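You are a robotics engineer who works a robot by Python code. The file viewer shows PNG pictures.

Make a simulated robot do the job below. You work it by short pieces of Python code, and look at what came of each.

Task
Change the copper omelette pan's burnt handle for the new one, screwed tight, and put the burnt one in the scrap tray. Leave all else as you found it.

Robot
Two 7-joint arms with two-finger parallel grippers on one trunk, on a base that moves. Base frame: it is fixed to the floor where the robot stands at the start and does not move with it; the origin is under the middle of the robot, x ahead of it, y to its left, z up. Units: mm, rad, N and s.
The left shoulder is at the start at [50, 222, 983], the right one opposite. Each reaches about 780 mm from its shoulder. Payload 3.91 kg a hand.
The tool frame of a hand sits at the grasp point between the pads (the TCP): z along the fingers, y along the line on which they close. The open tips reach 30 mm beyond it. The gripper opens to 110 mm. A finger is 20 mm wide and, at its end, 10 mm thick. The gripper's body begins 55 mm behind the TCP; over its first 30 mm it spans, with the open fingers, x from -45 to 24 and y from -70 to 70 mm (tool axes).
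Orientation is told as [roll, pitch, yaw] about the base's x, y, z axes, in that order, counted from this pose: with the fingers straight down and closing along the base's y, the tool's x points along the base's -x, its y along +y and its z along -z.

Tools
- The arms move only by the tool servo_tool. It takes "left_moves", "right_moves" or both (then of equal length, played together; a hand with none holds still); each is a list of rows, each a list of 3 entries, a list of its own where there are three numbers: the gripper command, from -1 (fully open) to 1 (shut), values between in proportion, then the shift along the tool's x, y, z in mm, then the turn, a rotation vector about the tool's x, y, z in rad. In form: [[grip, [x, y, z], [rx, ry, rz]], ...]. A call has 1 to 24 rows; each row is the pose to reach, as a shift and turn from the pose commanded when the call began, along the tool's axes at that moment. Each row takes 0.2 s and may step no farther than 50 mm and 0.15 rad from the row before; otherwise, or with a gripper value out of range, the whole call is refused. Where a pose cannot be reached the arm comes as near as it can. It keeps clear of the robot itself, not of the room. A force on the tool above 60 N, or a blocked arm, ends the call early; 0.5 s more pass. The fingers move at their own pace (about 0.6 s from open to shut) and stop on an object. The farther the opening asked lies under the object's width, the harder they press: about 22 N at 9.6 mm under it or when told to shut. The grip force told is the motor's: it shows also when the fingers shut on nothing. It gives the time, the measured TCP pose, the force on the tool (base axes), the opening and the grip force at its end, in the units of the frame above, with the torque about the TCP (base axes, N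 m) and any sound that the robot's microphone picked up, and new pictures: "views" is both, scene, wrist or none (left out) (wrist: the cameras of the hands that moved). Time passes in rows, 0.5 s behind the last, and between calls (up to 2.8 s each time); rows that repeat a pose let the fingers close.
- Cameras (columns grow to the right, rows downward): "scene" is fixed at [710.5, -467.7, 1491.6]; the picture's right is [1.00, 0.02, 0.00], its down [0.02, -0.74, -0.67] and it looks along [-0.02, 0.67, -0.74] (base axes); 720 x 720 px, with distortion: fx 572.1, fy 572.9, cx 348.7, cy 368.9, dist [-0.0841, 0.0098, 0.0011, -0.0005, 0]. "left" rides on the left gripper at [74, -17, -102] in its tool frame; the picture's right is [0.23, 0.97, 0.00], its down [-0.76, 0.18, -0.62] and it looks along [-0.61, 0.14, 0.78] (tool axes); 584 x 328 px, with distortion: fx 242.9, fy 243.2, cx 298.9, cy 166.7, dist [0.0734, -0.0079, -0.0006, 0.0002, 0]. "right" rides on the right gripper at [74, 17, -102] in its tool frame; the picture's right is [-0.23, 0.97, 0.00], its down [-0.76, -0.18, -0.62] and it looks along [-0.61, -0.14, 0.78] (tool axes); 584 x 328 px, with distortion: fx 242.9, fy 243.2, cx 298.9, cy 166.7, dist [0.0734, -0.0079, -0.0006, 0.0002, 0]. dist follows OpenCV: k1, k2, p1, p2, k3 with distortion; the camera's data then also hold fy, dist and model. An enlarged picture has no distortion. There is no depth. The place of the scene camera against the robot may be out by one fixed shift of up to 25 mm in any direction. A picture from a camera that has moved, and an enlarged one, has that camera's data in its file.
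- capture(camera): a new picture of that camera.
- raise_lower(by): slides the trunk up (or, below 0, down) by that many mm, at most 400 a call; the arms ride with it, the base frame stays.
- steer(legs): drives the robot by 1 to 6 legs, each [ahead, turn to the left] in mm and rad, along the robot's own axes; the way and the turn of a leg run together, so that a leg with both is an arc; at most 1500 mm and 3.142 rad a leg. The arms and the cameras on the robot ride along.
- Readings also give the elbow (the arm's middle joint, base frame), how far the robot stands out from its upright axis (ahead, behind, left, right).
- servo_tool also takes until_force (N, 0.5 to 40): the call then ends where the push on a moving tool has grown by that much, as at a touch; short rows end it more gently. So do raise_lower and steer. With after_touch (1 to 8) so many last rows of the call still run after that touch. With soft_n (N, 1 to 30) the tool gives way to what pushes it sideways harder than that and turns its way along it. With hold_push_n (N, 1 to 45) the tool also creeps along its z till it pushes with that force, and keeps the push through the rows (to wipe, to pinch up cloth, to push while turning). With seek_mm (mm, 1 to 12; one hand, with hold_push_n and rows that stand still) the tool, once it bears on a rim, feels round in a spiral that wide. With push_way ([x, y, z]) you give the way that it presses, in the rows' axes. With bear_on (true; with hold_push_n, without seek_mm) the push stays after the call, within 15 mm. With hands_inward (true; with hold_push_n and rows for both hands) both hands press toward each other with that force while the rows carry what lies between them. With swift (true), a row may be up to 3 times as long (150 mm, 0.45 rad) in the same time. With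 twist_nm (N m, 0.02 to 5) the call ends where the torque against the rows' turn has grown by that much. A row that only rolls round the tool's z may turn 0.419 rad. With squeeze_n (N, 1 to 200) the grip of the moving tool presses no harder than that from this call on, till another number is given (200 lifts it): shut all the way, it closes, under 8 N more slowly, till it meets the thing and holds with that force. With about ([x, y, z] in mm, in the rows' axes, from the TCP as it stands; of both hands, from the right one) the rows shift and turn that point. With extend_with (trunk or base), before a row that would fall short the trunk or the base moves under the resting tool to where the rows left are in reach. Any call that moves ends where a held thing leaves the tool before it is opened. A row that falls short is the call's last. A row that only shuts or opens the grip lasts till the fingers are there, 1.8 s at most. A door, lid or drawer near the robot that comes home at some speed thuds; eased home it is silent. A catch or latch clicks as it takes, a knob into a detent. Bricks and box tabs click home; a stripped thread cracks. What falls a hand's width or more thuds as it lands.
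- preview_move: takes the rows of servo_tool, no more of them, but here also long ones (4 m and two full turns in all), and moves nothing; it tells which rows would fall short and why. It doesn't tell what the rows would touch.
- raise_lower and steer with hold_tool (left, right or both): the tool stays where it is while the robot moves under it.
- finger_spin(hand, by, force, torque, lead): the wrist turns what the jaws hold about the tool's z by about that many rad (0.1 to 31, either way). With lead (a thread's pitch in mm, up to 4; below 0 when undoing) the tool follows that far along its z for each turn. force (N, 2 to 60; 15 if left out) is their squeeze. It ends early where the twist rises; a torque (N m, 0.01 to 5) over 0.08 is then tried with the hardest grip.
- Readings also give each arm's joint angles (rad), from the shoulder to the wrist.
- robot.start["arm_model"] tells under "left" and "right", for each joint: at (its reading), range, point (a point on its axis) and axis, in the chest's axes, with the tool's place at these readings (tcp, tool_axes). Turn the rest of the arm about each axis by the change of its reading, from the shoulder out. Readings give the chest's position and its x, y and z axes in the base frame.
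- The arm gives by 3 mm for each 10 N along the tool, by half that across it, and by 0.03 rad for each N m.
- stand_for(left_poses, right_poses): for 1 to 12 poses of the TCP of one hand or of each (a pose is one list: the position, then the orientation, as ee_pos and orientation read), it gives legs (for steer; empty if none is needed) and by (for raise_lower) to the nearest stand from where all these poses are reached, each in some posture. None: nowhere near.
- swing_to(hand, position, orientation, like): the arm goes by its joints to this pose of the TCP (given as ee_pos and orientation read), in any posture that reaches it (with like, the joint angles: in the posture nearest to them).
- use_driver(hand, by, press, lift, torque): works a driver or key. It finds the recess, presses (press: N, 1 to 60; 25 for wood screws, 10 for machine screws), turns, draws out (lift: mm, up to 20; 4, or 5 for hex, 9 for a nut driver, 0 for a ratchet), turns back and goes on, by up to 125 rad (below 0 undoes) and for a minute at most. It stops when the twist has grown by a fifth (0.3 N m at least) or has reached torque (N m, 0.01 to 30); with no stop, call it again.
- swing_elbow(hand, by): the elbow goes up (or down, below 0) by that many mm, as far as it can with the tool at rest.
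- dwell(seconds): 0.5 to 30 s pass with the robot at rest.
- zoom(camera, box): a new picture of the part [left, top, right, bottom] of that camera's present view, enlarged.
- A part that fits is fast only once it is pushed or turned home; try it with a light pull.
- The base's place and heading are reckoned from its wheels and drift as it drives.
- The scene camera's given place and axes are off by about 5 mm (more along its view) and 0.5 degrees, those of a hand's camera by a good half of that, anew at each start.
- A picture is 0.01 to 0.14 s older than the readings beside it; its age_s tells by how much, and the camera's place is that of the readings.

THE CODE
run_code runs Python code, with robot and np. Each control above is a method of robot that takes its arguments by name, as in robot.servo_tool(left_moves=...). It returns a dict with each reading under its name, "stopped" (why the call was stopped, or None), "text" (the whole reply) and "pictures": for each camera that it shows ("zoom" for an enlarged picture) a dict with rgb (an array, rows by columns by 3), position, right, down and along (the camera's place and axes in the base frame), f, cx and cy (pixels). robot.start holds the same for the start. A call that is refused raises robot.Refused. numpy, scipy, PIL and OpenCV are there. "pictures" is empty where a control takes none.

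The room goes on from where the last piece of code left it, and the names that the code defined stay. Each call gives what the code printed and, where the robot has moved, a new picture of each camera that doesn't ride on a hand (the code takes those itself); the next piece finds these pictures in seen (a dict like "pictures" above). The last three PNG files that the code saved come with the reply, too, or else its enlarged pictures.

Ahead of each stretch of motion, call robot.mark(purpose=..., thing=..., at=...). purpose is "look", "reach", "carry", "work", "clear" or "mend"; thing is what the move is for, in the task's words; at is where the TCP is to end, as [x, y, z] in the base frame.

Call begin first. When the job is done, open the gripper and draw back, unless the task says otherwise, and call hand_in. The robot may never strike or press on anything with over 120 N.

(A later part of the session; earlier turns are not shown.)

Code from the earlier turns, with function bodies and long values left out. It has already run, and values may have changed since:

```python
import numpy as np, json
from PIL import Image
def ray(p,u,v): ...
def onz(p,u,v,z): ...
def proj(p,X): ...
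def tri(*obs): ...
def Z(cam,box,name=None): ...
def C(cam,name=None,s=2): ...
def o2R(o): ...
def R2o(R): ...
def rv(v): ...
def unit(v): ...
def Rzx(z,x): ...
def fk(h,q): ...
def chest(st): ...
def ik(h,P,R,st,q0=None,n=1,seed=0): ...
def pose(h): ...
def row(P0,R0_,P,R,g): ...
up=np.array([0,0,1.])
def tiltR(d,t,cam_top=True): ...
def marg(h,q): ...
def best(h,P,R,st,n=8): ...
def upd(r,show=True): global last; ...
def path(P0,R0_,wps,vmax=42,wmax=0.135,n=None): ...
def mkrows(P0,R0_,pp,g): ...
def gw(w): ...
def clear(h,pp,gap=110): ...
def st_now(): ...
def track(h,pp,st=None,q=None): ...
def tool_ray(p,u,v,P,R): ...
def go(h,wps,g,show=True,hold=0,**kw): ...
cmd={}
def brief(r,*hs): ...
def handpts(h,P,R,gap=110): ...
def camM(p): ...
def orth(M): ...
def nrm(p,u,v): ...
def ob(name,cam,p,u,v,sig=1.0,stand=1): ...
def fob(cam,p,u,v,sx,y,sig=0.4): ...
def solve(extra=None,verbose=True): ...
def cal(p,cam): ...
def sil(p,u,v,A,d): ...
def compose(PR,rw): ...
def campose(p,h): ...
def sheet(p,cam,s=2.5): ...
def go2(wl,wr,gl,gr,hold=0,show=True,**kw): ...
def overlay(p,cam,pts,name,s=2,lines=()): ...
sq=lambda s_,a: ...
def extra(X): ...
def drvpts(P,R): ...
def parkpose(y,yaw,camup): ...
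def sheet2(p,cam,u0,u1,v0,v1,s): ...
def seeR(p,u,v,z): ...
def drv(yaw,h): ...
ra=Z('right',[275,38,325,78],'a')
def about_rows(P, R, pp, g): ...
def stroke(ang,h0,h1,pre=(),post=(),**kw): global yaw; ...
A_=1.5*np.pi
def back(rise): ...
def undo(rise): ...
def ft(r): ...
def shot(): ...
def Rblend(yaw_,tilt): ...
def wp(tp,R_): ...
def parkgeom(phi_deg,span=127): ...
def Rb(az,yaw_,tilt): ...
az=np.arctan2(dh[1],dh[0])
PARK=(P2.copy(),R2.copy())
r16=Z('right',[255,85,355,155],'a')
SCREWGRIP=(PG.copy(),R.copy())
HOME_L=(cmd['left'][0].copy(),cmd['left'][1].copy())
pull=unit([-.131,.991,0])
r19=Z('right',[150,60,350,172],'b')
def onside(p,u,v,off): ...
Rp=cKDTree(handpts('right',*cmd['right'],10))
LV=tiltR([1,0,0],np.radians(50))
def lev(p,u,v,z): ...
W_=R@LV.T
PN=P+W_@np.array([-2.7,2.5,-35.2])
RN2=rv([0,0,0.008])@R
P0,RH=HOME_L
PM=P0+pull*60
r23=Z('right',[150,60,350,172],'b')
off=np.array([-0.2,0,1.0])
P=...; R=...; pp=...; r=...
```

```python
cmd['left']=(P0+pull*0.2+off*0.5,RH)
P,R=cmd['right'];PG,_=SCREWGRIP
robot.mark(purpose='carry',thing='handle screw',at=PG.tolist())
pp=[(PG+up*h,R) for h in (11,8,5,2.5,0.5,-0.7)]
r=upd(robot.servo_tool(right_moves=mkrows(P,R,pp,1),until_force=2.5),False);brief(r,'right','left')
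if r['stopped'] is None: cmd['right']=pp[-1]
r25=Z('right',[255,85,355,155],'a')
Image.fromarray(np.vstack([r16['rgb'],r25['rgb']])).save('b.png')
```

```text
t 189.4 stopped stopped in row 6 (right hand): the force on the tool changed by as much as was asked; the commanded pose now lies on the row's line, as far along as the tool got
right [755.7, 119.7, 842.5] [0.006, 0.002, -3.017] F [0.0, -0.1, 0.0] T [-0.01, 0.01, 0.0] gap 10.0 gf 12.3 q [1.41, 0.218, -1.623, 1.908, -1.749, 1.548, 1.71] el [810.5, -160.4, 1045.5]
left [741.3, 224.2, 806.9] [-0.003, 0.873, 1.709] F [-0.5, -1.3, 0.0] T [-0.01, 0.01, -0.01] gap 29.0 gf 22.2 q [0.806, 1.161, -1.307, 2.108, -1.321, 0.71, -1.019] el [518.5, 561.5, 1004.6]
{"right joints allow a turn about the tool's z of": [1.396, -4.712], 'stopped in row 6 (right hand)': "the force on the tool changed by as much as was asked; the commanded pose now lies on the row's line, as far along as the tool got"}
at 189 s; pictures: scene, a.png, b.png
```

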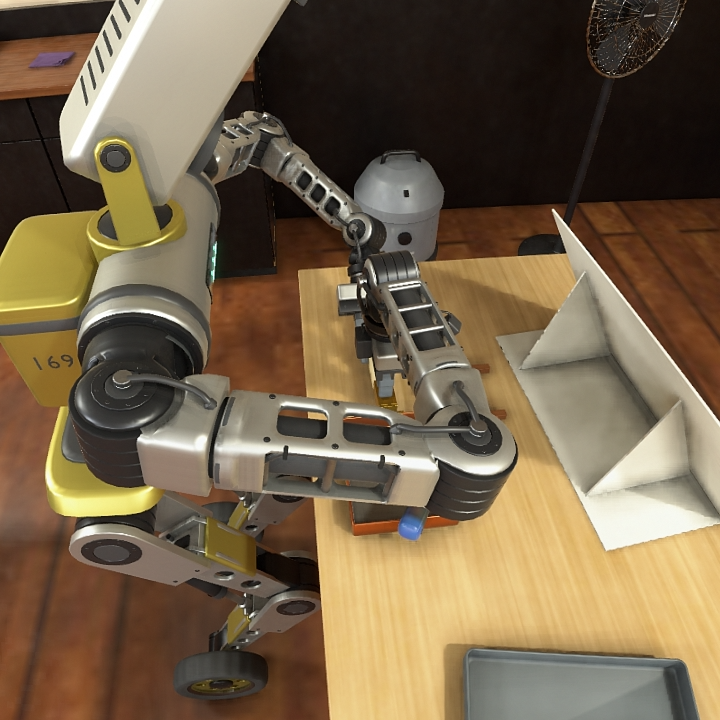

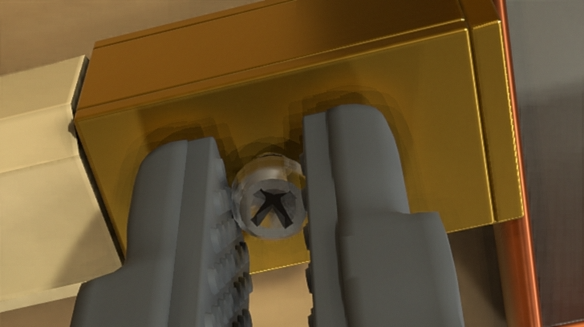

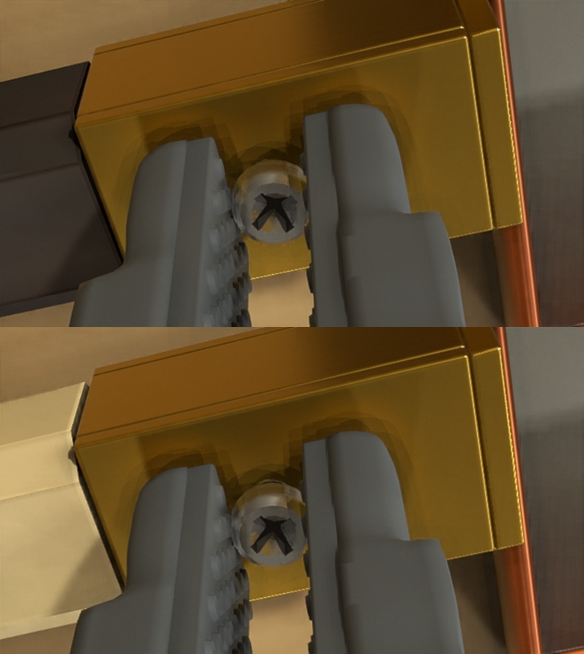

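```python
robot.mark(purpose='work',thing='handle screw',at=(PG-up*2.5).tolist())
r=upd(robot.finger_spin(hand='right',by=15.7,force=12,torque=0.06,lead=1.0))
r26=Z('right',[255,85,355,155],'a');R26=C('right','right')
```

```text
t: 243.6
left_ee_pos: [741.3, 224.2, 806.9]
left_orientation: [-0.003, 0.873, 1.709]
left_wrist_force: [0.7, -0.5, 0.0]
left_mean force: [0.03, -0.22, -0.61]
left_torque: [-0.02, 0.01, 0.05]
left_finger_gap: 29.0
left_gripper_force: 22.4
left_joint angles: [0.806, 1.161, -1.307, 2.108, -1.321, 0.71, -1.019]
left_elbow: [518.5, 561.5, 1004.6]
right_ee_pos: [756.2, 118.3, 840.5]
right_orientation: [0.006, 0.003, -2.049]
right_wrist_force: [0.4, 0.1, 0.2]
right_mean force: [0.23, 0.08, 0.1]
right_torque: [-0.02, 0.0, 0.01]
right_finger_gap: 17.9
right_gripper_force: 0.1
right_joint angles: [1.375, 0.227, -1.597, 1.911, -1.778, 1.571, 0.733]
right_elbow: [807.5, -162.8, 1036.0]
trunk travel left (down, up): [-335.0, 147.0]
robot x, y, heading: [437.0, 53.0, 0.139]
stands out: [407.0, 293.0, 553.0, 319.0]
chest position: [436.0, 55.6, 1093.7]
chest axes: [[0.9903, 0.1386, 0.0], [-0.1386, 0.9903, 0.0], [0.0, 0.0, 1.0]]
fingers rolled: 11.851
strokes: 7
stopped: the twist at the wrist rose to the torque asked for
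at 244 s; pictures: scene, a.png, right.png
```

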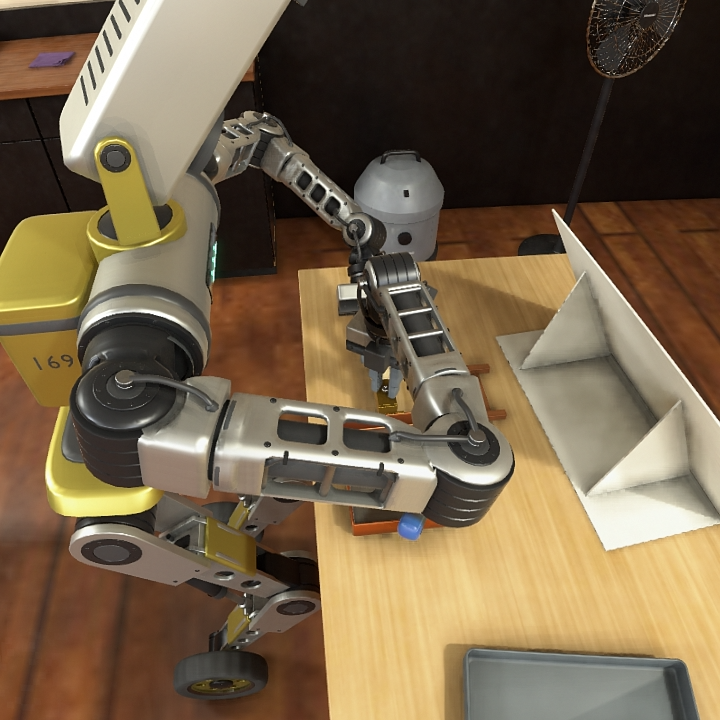

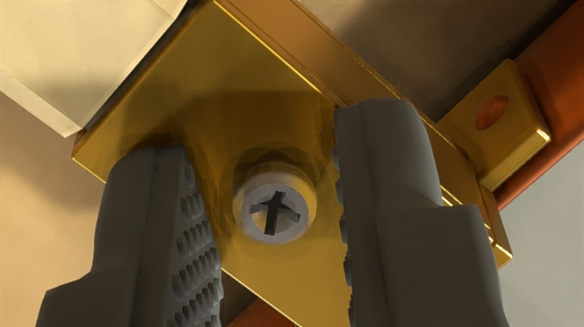

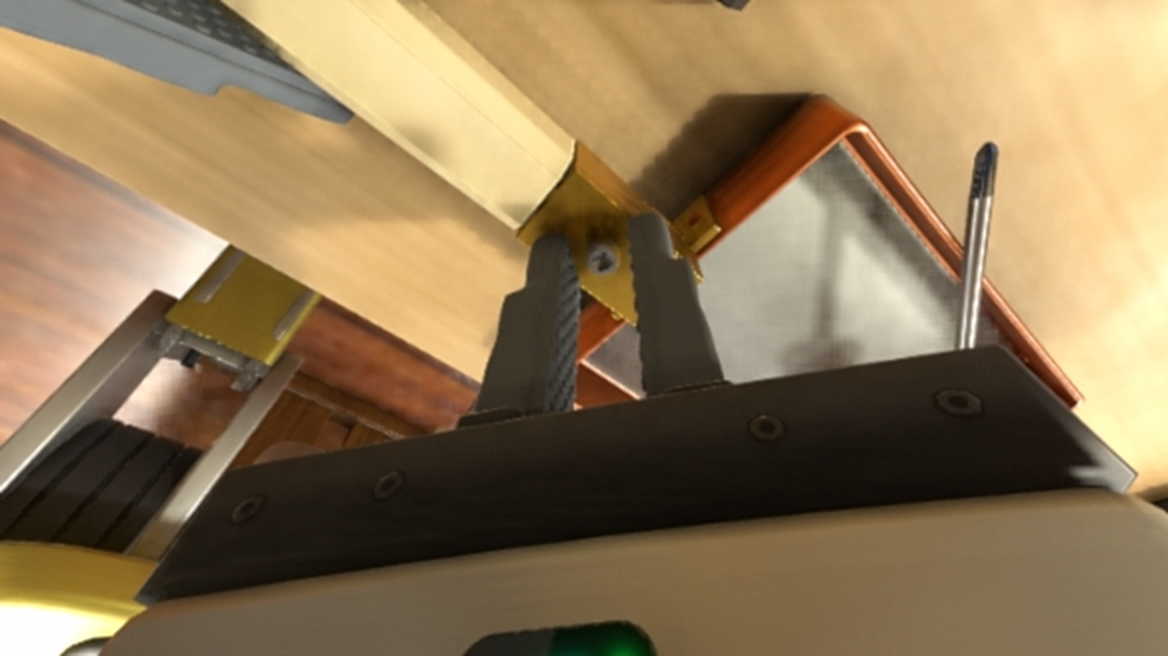

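```python
s26=Z('scene',[362,365,412,415],'a');l26=Z('left',[265,0,365,56],'c');s26b=Z('scene',[380,410,480,550],'b')
```

```text
at 244 s; pictures: a.png, c.png, b.png
```

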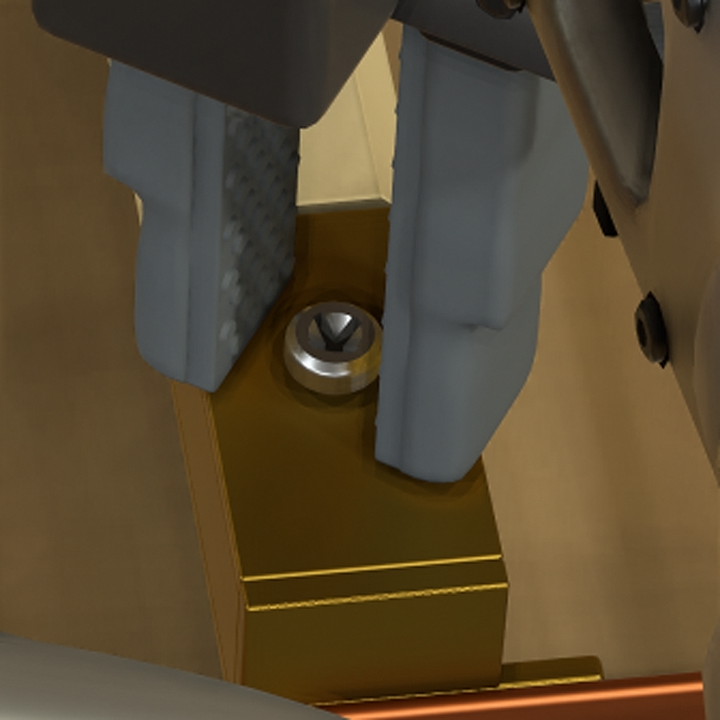

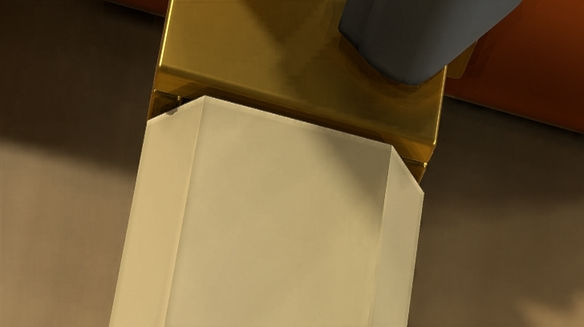

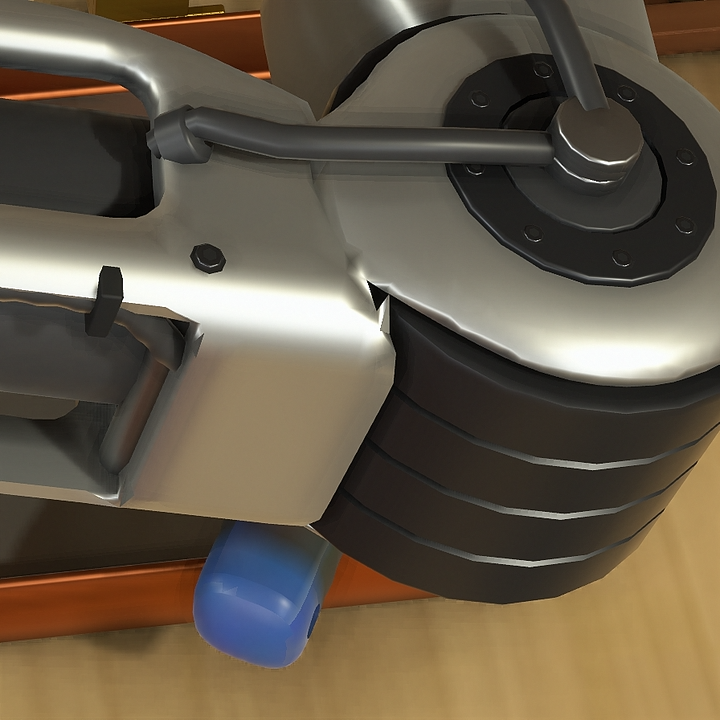

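```python
cmd['right']=(pose('right')[0]*.5+campose(R26,'right')[0]*.5,pose('right')[1])
P,R=cmd['right'];PK,RK=PARK
wps=[(P+[2,-3,28],R),(np.array([778,75,895.]),Rb(1.55,-2.05,0.35)),(np.array([803,-25,897.]),Rb(1.42,-2.02,0.95)),(PK+up*40+RK[:,1]*1.5,RK)]
pr=path(P,R,wps,wmax=0.14);Pl,Rl=cmd['left']
pl=[(Pl-pull*min(1.2,0.3*i),Rl) for i in range(len(pr))]
g=[gw(18)]*2+list(np.linspace(gw(18),gw(52),len(pr)-2))
lm=mkrows(Pl,Rl,pl,1);rm=mkrows(P,R,pr,g);pv=robot.preview_move(left_moves=lm,right_moves=rm)['text'];print(len(pr),pv)
if 'every' in pv:
    robot.mark(purpose='reach',thing='screwdriver',at=PK.tolist())
    r=upd(robot.servo_tool(left_moves=lm,right_moves=rm,squeeze_n=200),False);cmd['left']=pl[-1];cmd['right']=pr[-1];brief(r,'left','right')
    R27=C('right','right');s27=Z('scene',[362,365,412,415],'a');l27=Z('left',[265,0,365,56],'c')
```

```text
13 every row is in reach
t 247.4 stopped None
left [741.6, 222.1, 807.1] [-0.001, 0.876, 1.706] F [0.5, -0.5, -0.3] T [-0.02, 0.0, 0.03] gap 29.0 gf 22.1 q [0.81, 1.161, -1.306, 2.114, -1.323, 0.712, -1.012] el [518.9, 560.9, 1003.5]
right [792.4, -91.1, 852.7] [0.429, 1.434, -1.533] F [-0.2, 0.2, -0.9] T [0.01, 0.0, 0.01] gap 51.9 gf 0.0 q [-0.188, 1.431, -0.611, 2.143, 0.396, 0.489, -2.737] el [563.6, -444.8, 1037.9]
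{"left joints allow a turn about the tool's z of": [1.92, -4.712], "right joints allow a turn about the tool's z of": [5.934, -1.571]}
at 247 s; pictures: scene, right.png, a.png, c.png
```

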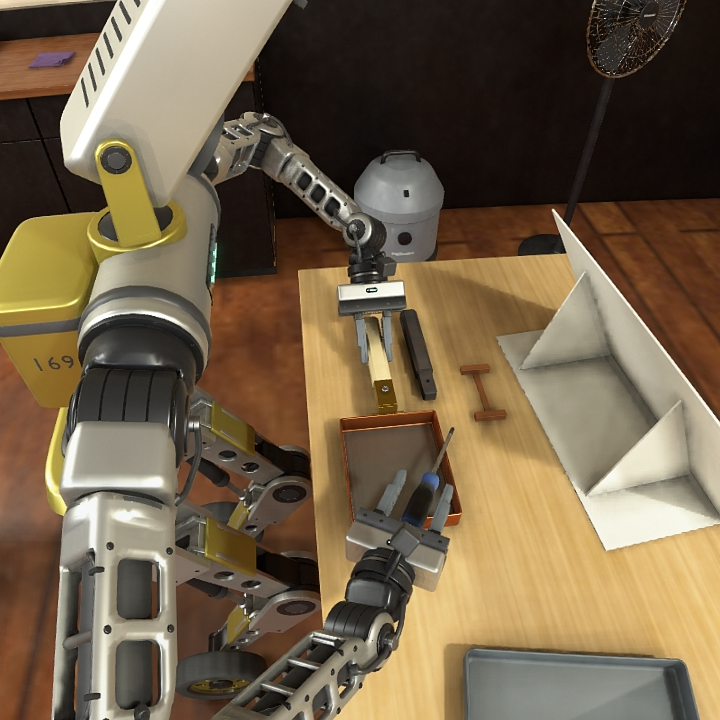

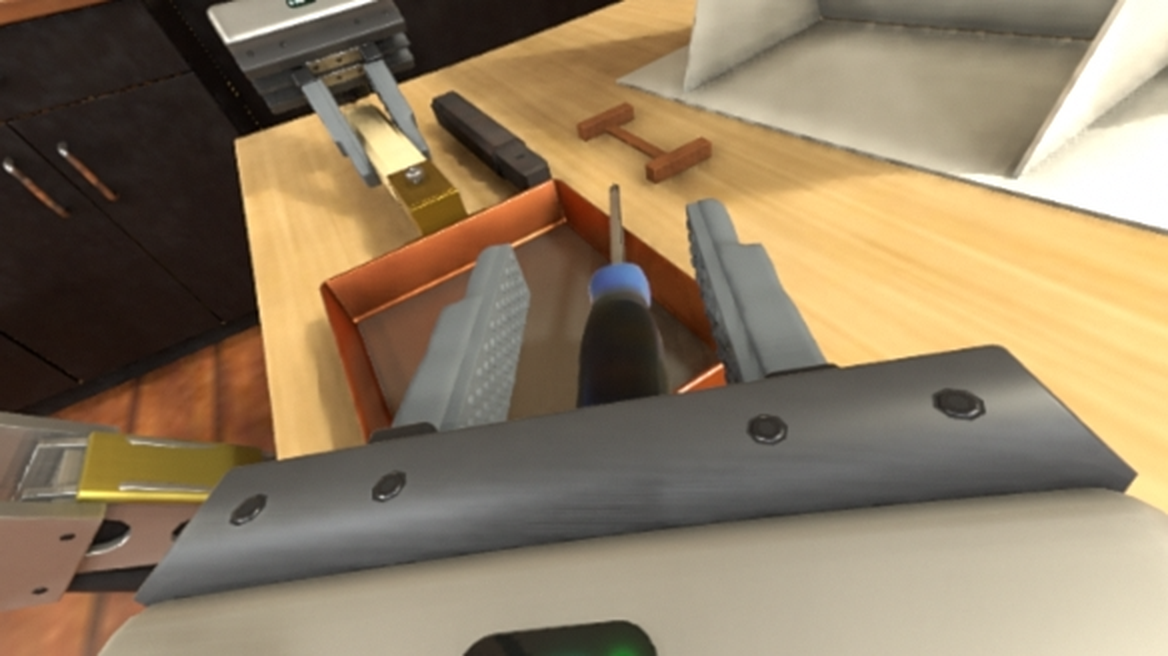

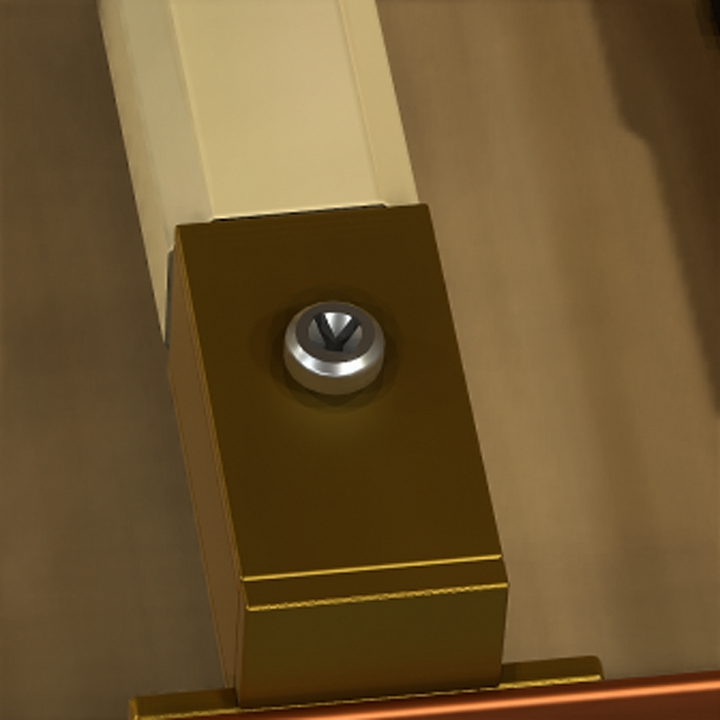

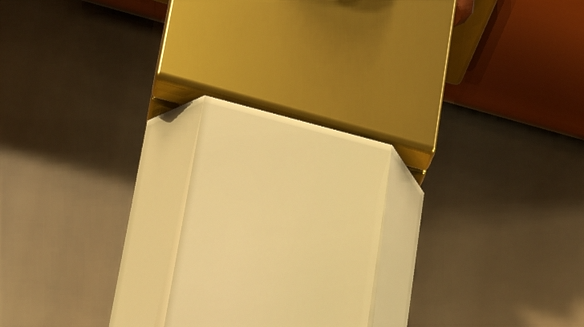

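```python
P,R=cmd['right'];PK2=PK+RK@np.array([-3,1.8,-1.0]);RK2=RK@rv([0.008,0.03,0])
pp=path(P,R,[(PK2,RK2)],vmax=16)
r=upd(robot.servo_tool(right_moves=mkrows(P,R,pp,gw(46))),False);cmd['right']=pp[-1];brief(r,'right')
R28=C('right','right');r28=Z('right',[275,38,325,78],'a');s28=Z('scene',[380,410,480,550],'c')
```

```text
t 249.2 stopped None
right [794.5, -93.3, 810.4] [0.512, 1.46, -1.443] F [0.2, 0.7, -0.2] T [0.0, -0.01, 0.02] gap 45.6 gf 0.0 q [-0.143, 1.293, -0.695, 1.995, 0.239, 0.562, -2.679] el [557.8, -437.9, 994.4]
{"right joints allow a turn about the tool's z of": [5.934, -1.396]}
at 249 s; pictures: scene, right.png, a.png, c.png
```

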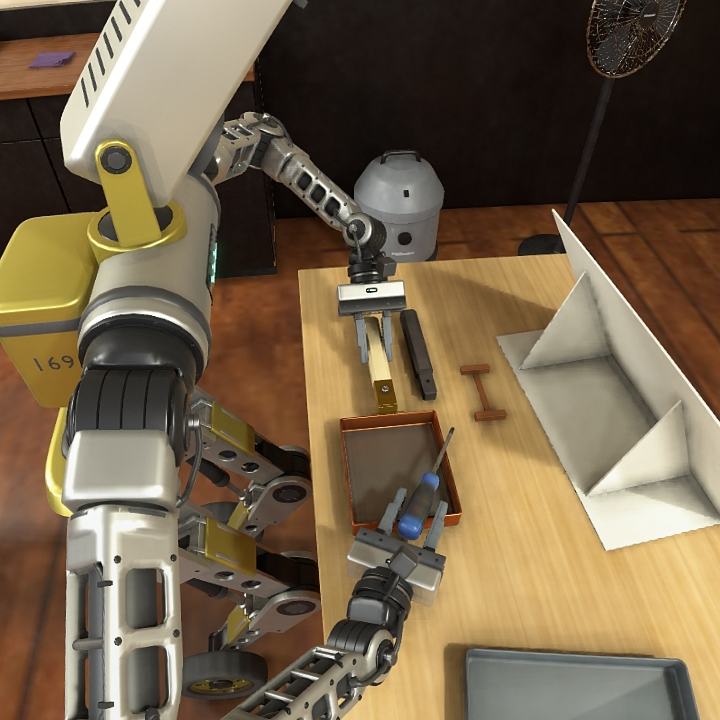

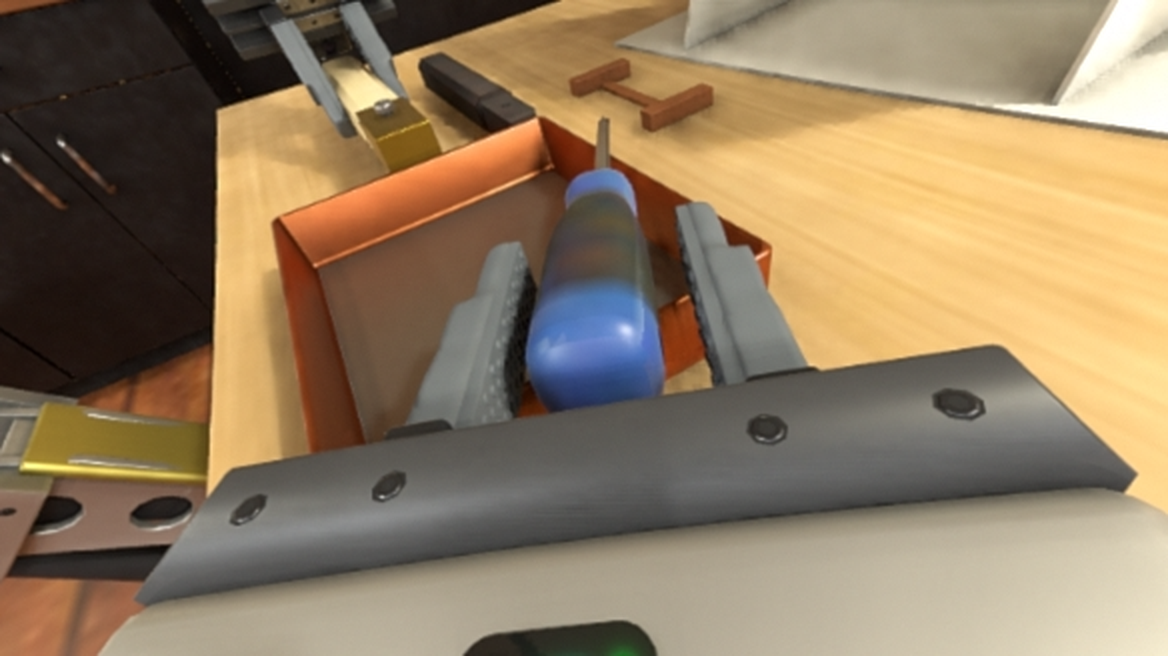

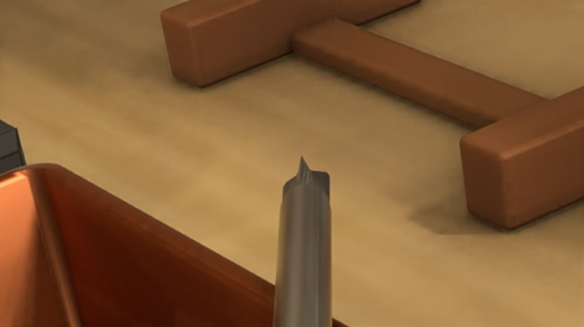

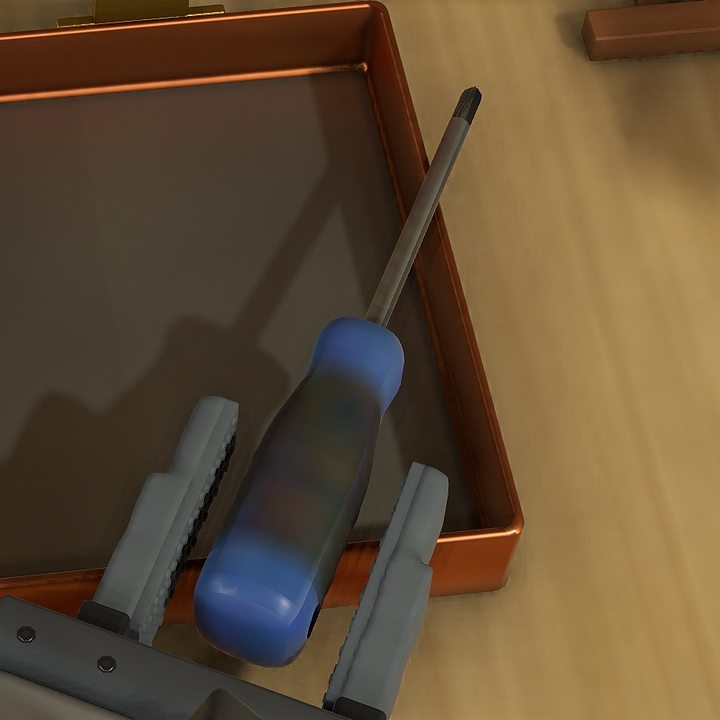

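```python
P26,R26_=campose(r26,'right')
a=seeR(r26,278,193,25.5);b=seeR(r26,269,234,25.5);v=R26_@(a-b);ang1=np.arctan2(v[1],v[0])
a=seeR(r26,251,208,25.5);b=seeR(r26,299,218,25.5);v=R26_@(a-b);ang2=np.arctan2(v[1],v[0])
print(np.degrees([ang1,ang2])%90, 'old engaged yaw',np.degrees(1.036)%90)
ya=np.radians(np.mean(np.degrees([ang1,ang2])%90));print(ya)
SW=np.array([756.3+0.15,121.4-1.1,812.94-0.67+2.07])
yaw=ya if ya<1.2 else ya-np.pi/2
P,R=cmd['right'];P1=P+R@np.array([0,-1.2,0])
r=upd(robot.servo_tool(right_moves=[row(P,R,P1,R,gw(40)),row(P,R,P1,R,1)]),False);cmd['right']=(P1,R);brief(r,'right')
r29=Z('right',[275,38,325,78],'a')
TIP=np.array([1.1,0.33,174.]);yend=az-np.pi
wps=[(P1+up*16,R),wp(np.array([830,80,845.]),Rb(1.52,yaw+(yend-yaw)*.70,1.0)),wp(np.array([790,105,852.]),Rb(1.7,yaw+(yend-yaw)*.35,.42)),wp(SW+[2,-2,22],Rb(1.7,yaw-0.2,0.03)),drv(yaw,8)]
pp=path(P1,R,wps,wmax=0.147);rows=mkrows(P1,R,pp,1);pv=robot.preview_move(right_moves=rows)['text'] if len(rows)<=24 else 'long';print(len(rows),pv)
if 'every' in pv and r['right_finger_gap']<33:
    robot.mark(purpose='carry',thing='screwdriver',at=pp[-1][0].tolist())
    r=upd(robot.servo_tool(right_moves=rows),False);cmd['right']=pp[-1];brief(r,'right')
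    r30=Z('right',[275,38,325,78],'b');R30=C('right','right')
```

```text
[38.6  35.69] old engaged yaw 59.358427575553286
0.6483362319324664
t 249.9 stopped None
right [791.8, -93.0, 810.3] [0.512, 1.457, -1.438] F [0.4, 0.2, 0.2] T [0.02, 0.03, -0.01] gap 29.5 gf 21.6 q [-0.143, 1.295, -0.698, 1.995, 0.236, 0.567, -2.677] el [558.4, -435.9, 996.4]
{"right joints allow a turn about the tool's z of": [6.109, -1.396]}
21 every row is in reach
t 254.6 stopped None
right [759.2, 121.8, 998.6] [0.002, 0.0, 0.653] F [-0.7, -0.6, -1.1] T [-0.01, 0.01, 0.03] gap 29.5 gf 21.8 q [1.717, 0.209, -1.393, 1.862, -1.37, 1.726, -1.974] el [807.5, -159.4, 1140.3]
{"right joints allow a turn about the tool's z of": [6.109, -1.047]}
at 255 s; pictures: scene, a.png, b.png, right.png
```

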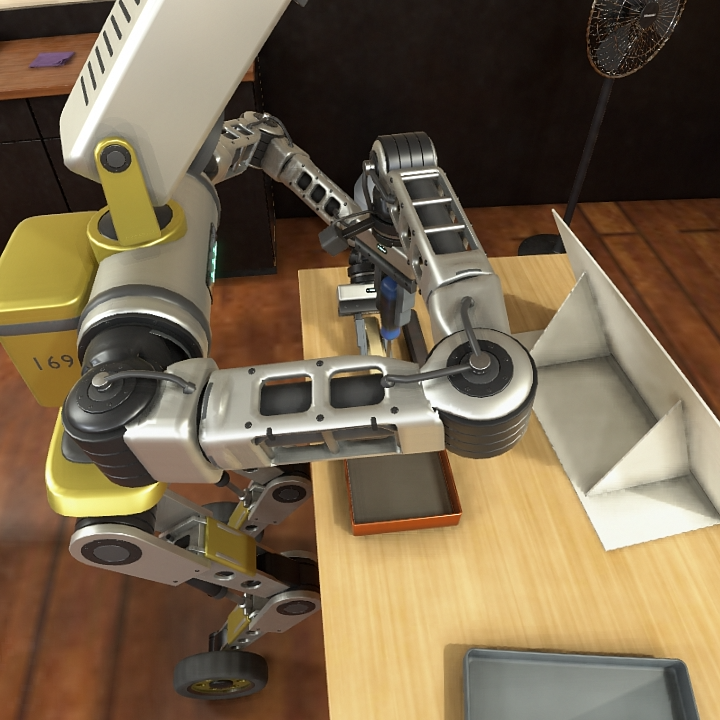

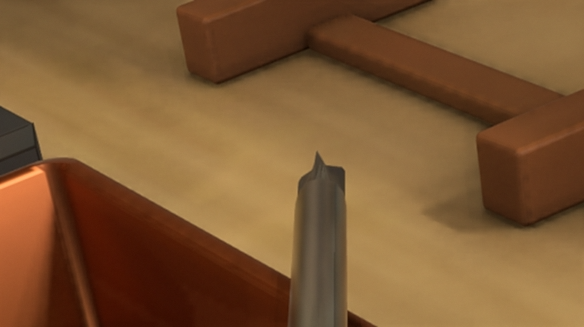

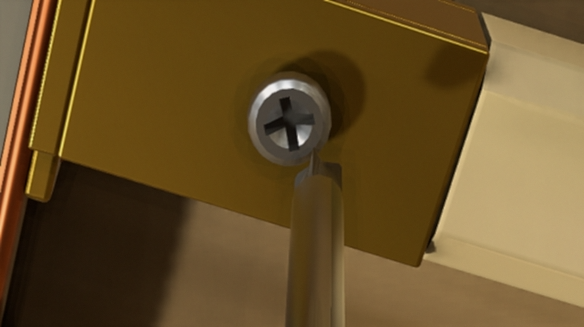

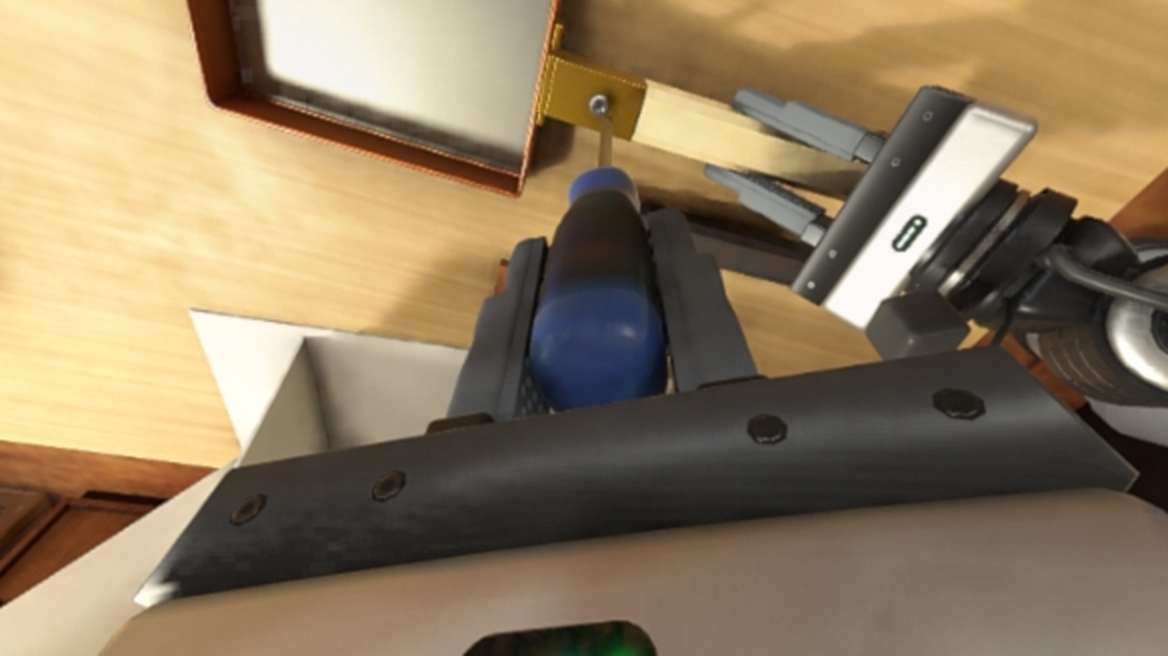

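```python
print(campose(r30,'right')[0],cmd['right'][0])
for z in (186,189,192):
    q=[seeR(r30,u,v,z) for u,v in [(487,53),(420,266),(60,159)]]
    print(z,np.linalg.norm(q[0]-q[1]),np.linalg.norm(q[1]-q[2]))
for z in (183,186):
    q=[seeR(ra,u,v,z) for u,v in [(503,172),(62,98)]];print('old',z,np.linalg.norm(q[0]-q[1]))
cax=np.array([-0.36,0.1])
print('tip',seeR(r30,316,149,174)[:2]-cax,'screw',[seeR(r30,289,123,z)[:2]-cax for z in (182,184)])
```

```text
[759.48 121.28 998.87] [757.53 120.7  996.34]
186 27.560388122329584 49.876808554449894
189 27.846754680257277 50.395054158349254
192 28.133121238184984 50.913299762248606
old 183 57.76389200744682
old 186 58.37039027861747
tip [1.67 3.57] screw [array([3.52, 0.56]), array([3.04, 0.46])]
at 255 s; pictures: none, as the robot has not moved
```

```python
Pm,Rm=pose('right');Pc,Rc=campose(r30,'right');P=(Pm+Pc)/2;R=cmd['right'][1];cmd['right']=(P,R)
TIP=np.array([1.67,3.57,174.]);SW=P+R@np.array([3.0,0.45,184.2]);print(SW)
robot.mark(purpose='work',thing='handle screw',at=drv(yaw,-5.5)[0].tolist())
pp=[drv(yaw,h) for h in (4,1.5,-2,-5.5)]
r=upd(robot.servo_tool(right_moves=mkrows(P,R,pp,1)),False);cmd['right']=pp[-1];ft(r)
r31=Z('right',[275,38,325,78],'a')
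```

```text
[756.68 120.09 814.53]
255.6 None [759.7, 117.4, 986.6] [-1.2, 0.0, 10.9] [-0.11, 0.08, 0.01] L [0.1, 1.3, -1.7]
at 256 s; pictures: scene, a.png
```

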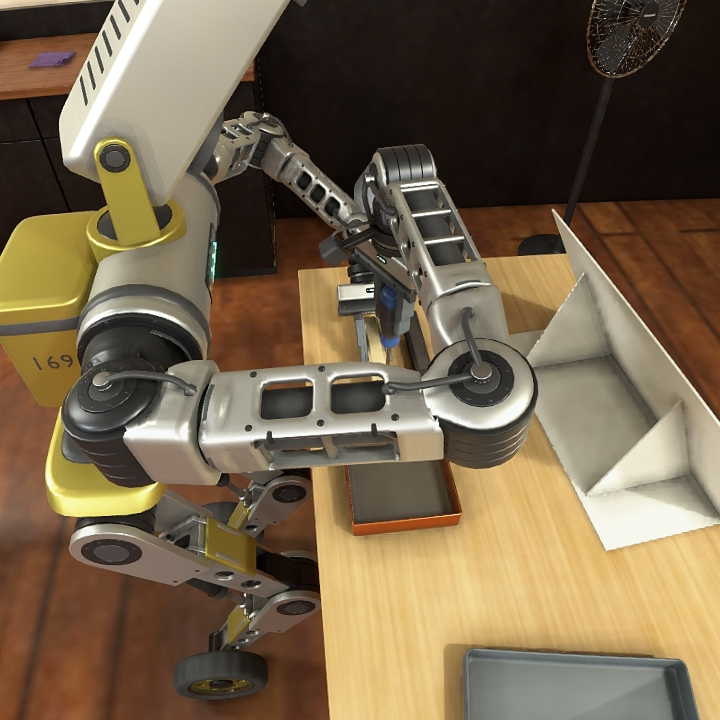

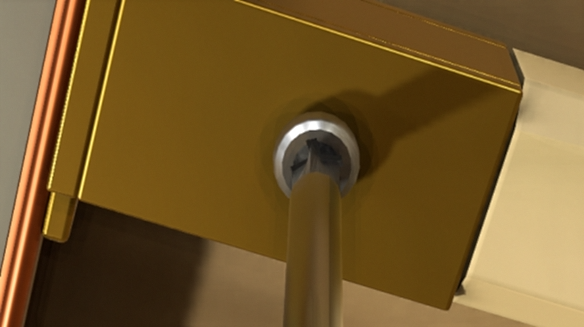

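```python
r=stroke(A_,-4.8,-5.5,twist_nm=0.2);ft(r)
s32=Z('scene',[362,365,412,415],'a');r32=Z('right',[275,38,325,78],'b')
```

```text
258.5 None [758.8, 122.9, 986.0] [-0.3, -0.6, 11.6] [-0.17, 0.2, 0.02] L [0.3, 0.9, -1.8]
at 258 s; pictures: scene, a.png, b.png
```

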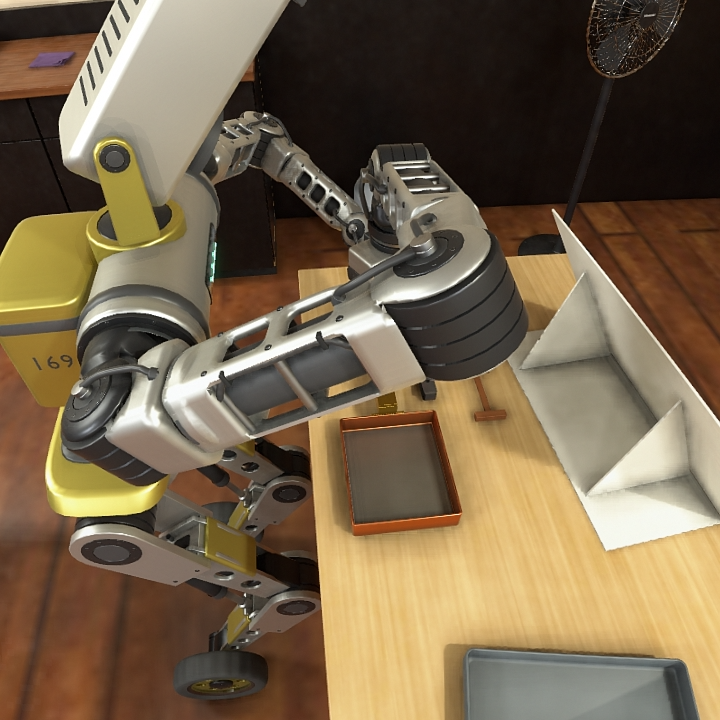

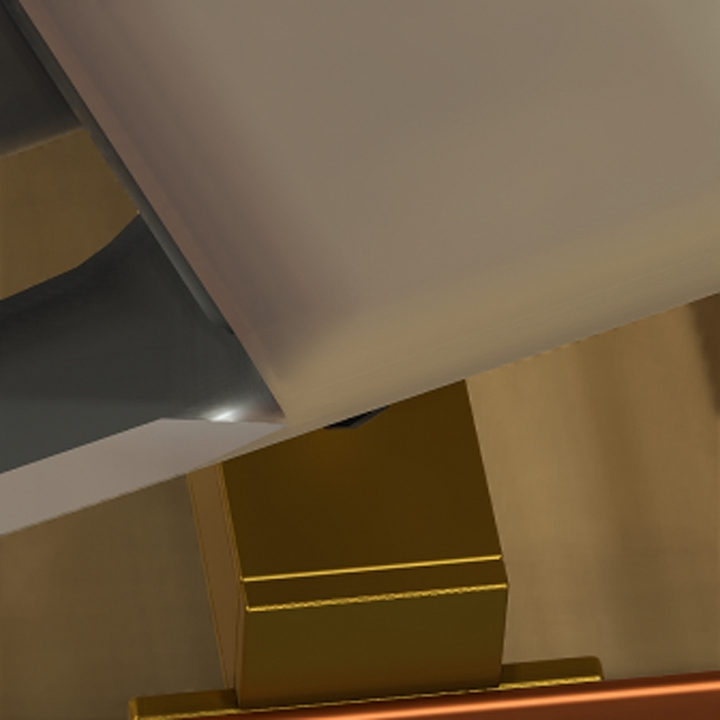

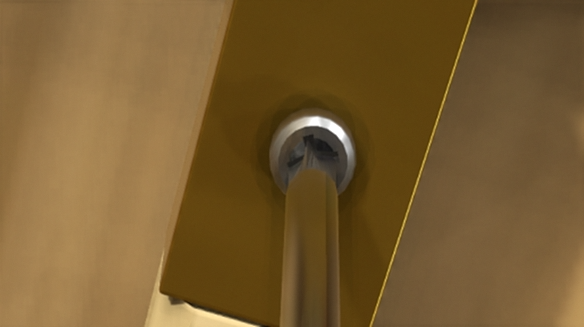

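```python
SW[:2]+=[-0.5,-0.4]
dep=-0.75
r=stroke(-A_,dep+3.5,dep+3.5,pre=[dep-0.5,dep+3.5],post=[dep-1,dep-4.2]);ft(r)
r33=Z('right',[275,38,325,78],'a')
if r['stopped'] is None and r['right_wrist_force'][2]<15:
    r=stroke(A_,dep-4.2,dep-4.95,twist_nm=0.2);ft(r)
    s34=Z('scene',[362,365,412,415],'b');r34=Z('right',[275,38,325,78],'c')
```

```text
262.1 None [759.1, 118.5, 985.7] [0.0, -0.9, 6.4] [-0.12, 0.04, -0.01] L [0.3, -0.8, -1.2]
264.9 None [756.7, 123.1, 985.1] [-1.5, 0.2, 8.9] [-0.13, 0.09, 0.01] L [0.8, -0.1, -0.8]
at 265 s; pictures: scene, a.png, b.png, c.png
```

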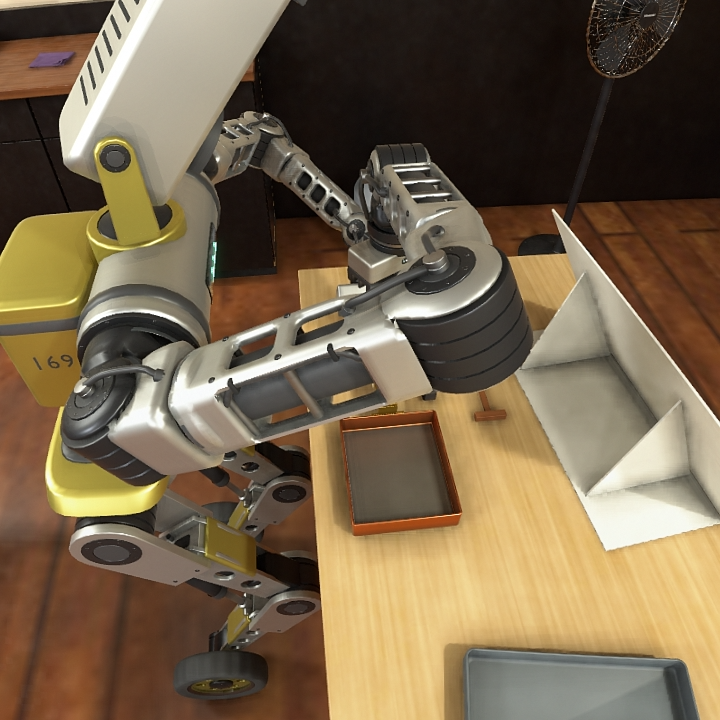

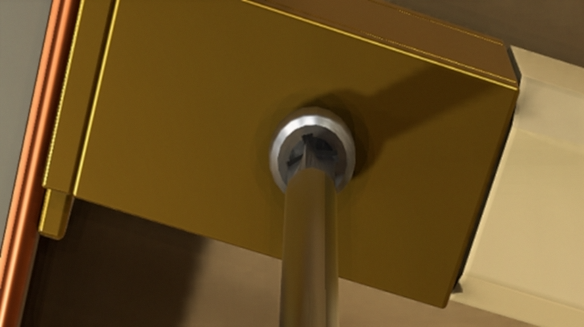

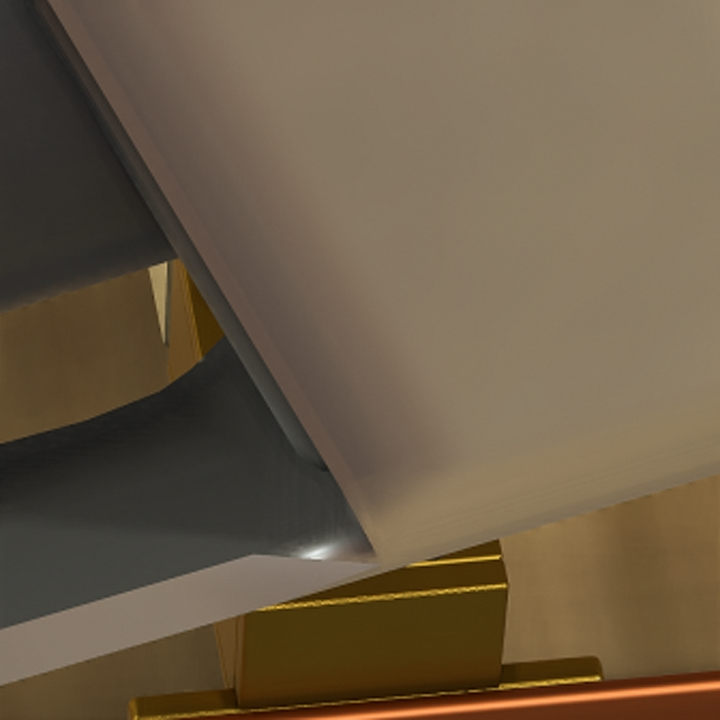

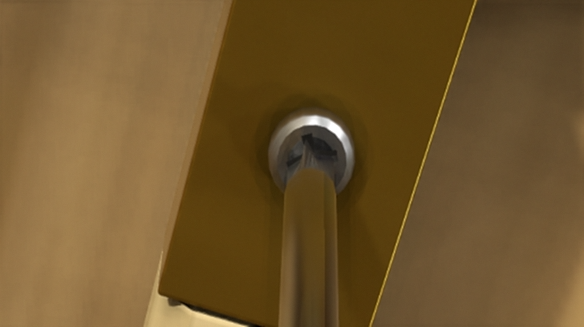

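```python
SW[:2]+=[-0.4,-0.4]
dep=-1.5
r=stroke(-A_,dep+3.5,dep+3.5,pre=[dep-0.5,dep+3.5],post=[dep-1,dep-5.2]);ft(r)
def creep(angs,hs,**kw):
    global yaw
    P,R=cmd['right'];pp=[drv(yaw-a,h)+(a,) for a,h in zip(angs,hs)]
    r=upd(robot.servo_tool(right_moves=about_rows(P,R,pp,1),about=TIP.tolist(),**kw),False)
    ym=r['right_orientation'][2];done=(yaw-ym+0.5)%(2*np.pi)-0.5
    if r['stopped'] is None: yaw-=angs[-1];cmd['right']=pp[-1][:2]
    else: yaw-=done;cmd['right']=drv(yaw,float(np.interp(done,angs,hs)))
    print('turned',round(done,3));ft(r);return r
angs=np.cumsum([.3]*6+[.09]*18)
r=creep(angs,dep-5.4-angs/2/np.pi,twist_nm=0.2)
r35=Z('right',[275,38,325,78],'a')
```

```text
268.3 None [759.5, 118.2, 985.1] [0.3, 0.6, 10.5] [-0.03, 0.03, -0.03] L [0.2, -0.3, -0.2]
turned 3.053
273.1 stopped in row 21 (right hand): the torque grew by the amount asked; the commanded pose is now the measured one [751.4, 121.4, 983.2] [0.1, 0.2, -0.1] [0.0, -0.05, 0.0] L [1.0, 0.3, -1.7]
at 273 s; pictures: scene, a.png
```

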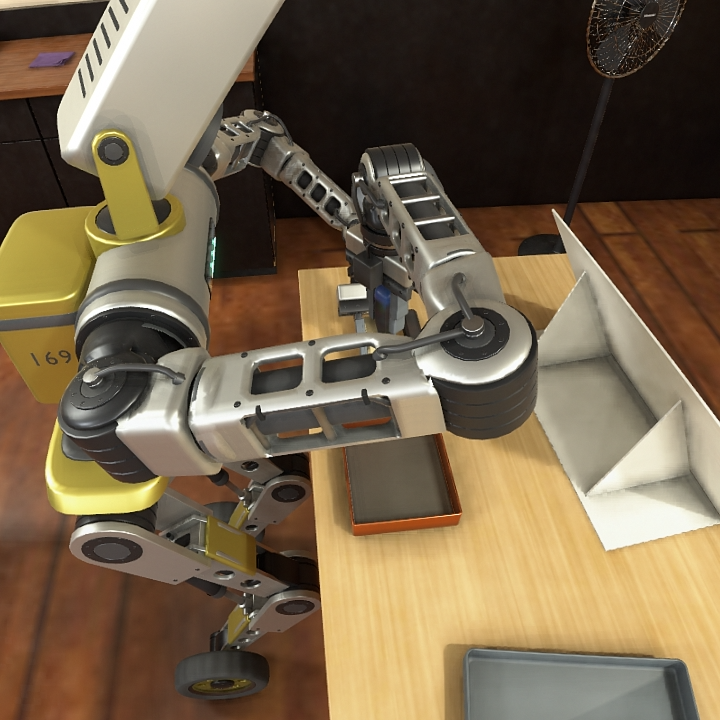

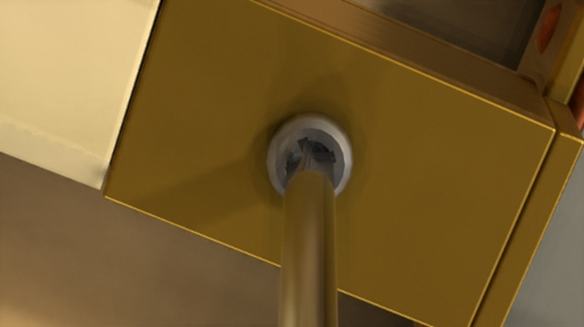

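```python
def tighten(angs,dz,**kw):
    rows=[[1,[0,0,float(z)],[0,0,float(a)]] for a,z in zip(angs,dz)]
    r=upd(robot.servo_tool(right_moves=rows,about=TIP.tolist(),**kw),False)
    print(r['right_orientation'],r['right_finger_gap'],r['right_gripper_force'],r['left_torque']);ft(r);return r
angs=[0,0]+list(np.arange(1,9)*0.025)
r=tighten(angs,[2.5]+[4.6]*9,twist_nm=0.6)
r36=Z('right',[275,38,325,78],'a')
```

```text
[0.016, 0.014, -2.594] 29.6 21.9 [0.01, -0.02, 0.02]
276.6 None [751.8, 122.4, 983.2] [0.5, -1.0, 7.7] [-0.05, -0.05, 0.36] L [0.1, 0.1, -0.4]
at 277 s; pictures: scene, a.png
```

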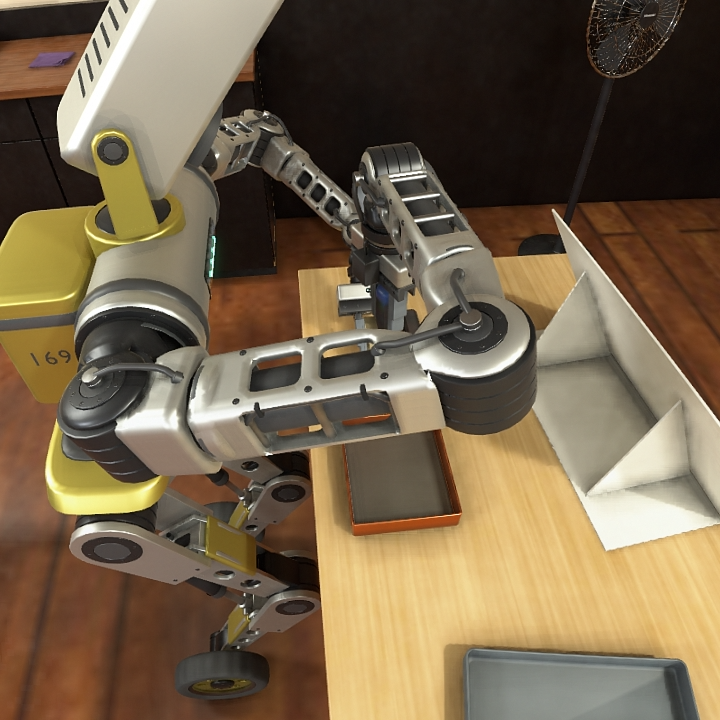

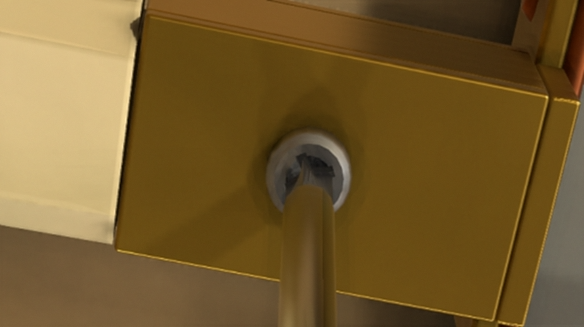

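```python
TIP=np.array([-0.2,2.9,174.])
angs=[0]+list(np.arange(1,9)*0.025)
r=tighten(angs,[2.0]*9,twist_nm=0.35)
r37=Z('right',[275,38,325,78],'a');l37=Z('left',[265,0,365,56],'b')
```

```text
[0.014, 0.015, -2.797] 29.2 21.7 [0.03, -0.02, 0.06]
278.8 None [754.3, 122.7, 982.3] [0.6, -1.0, 11.9] [-0.16, -0.19, 0.38] L [-0.1, 0.7, -0.6]
at 279 s; pictures: scene, a.png, b.png
```

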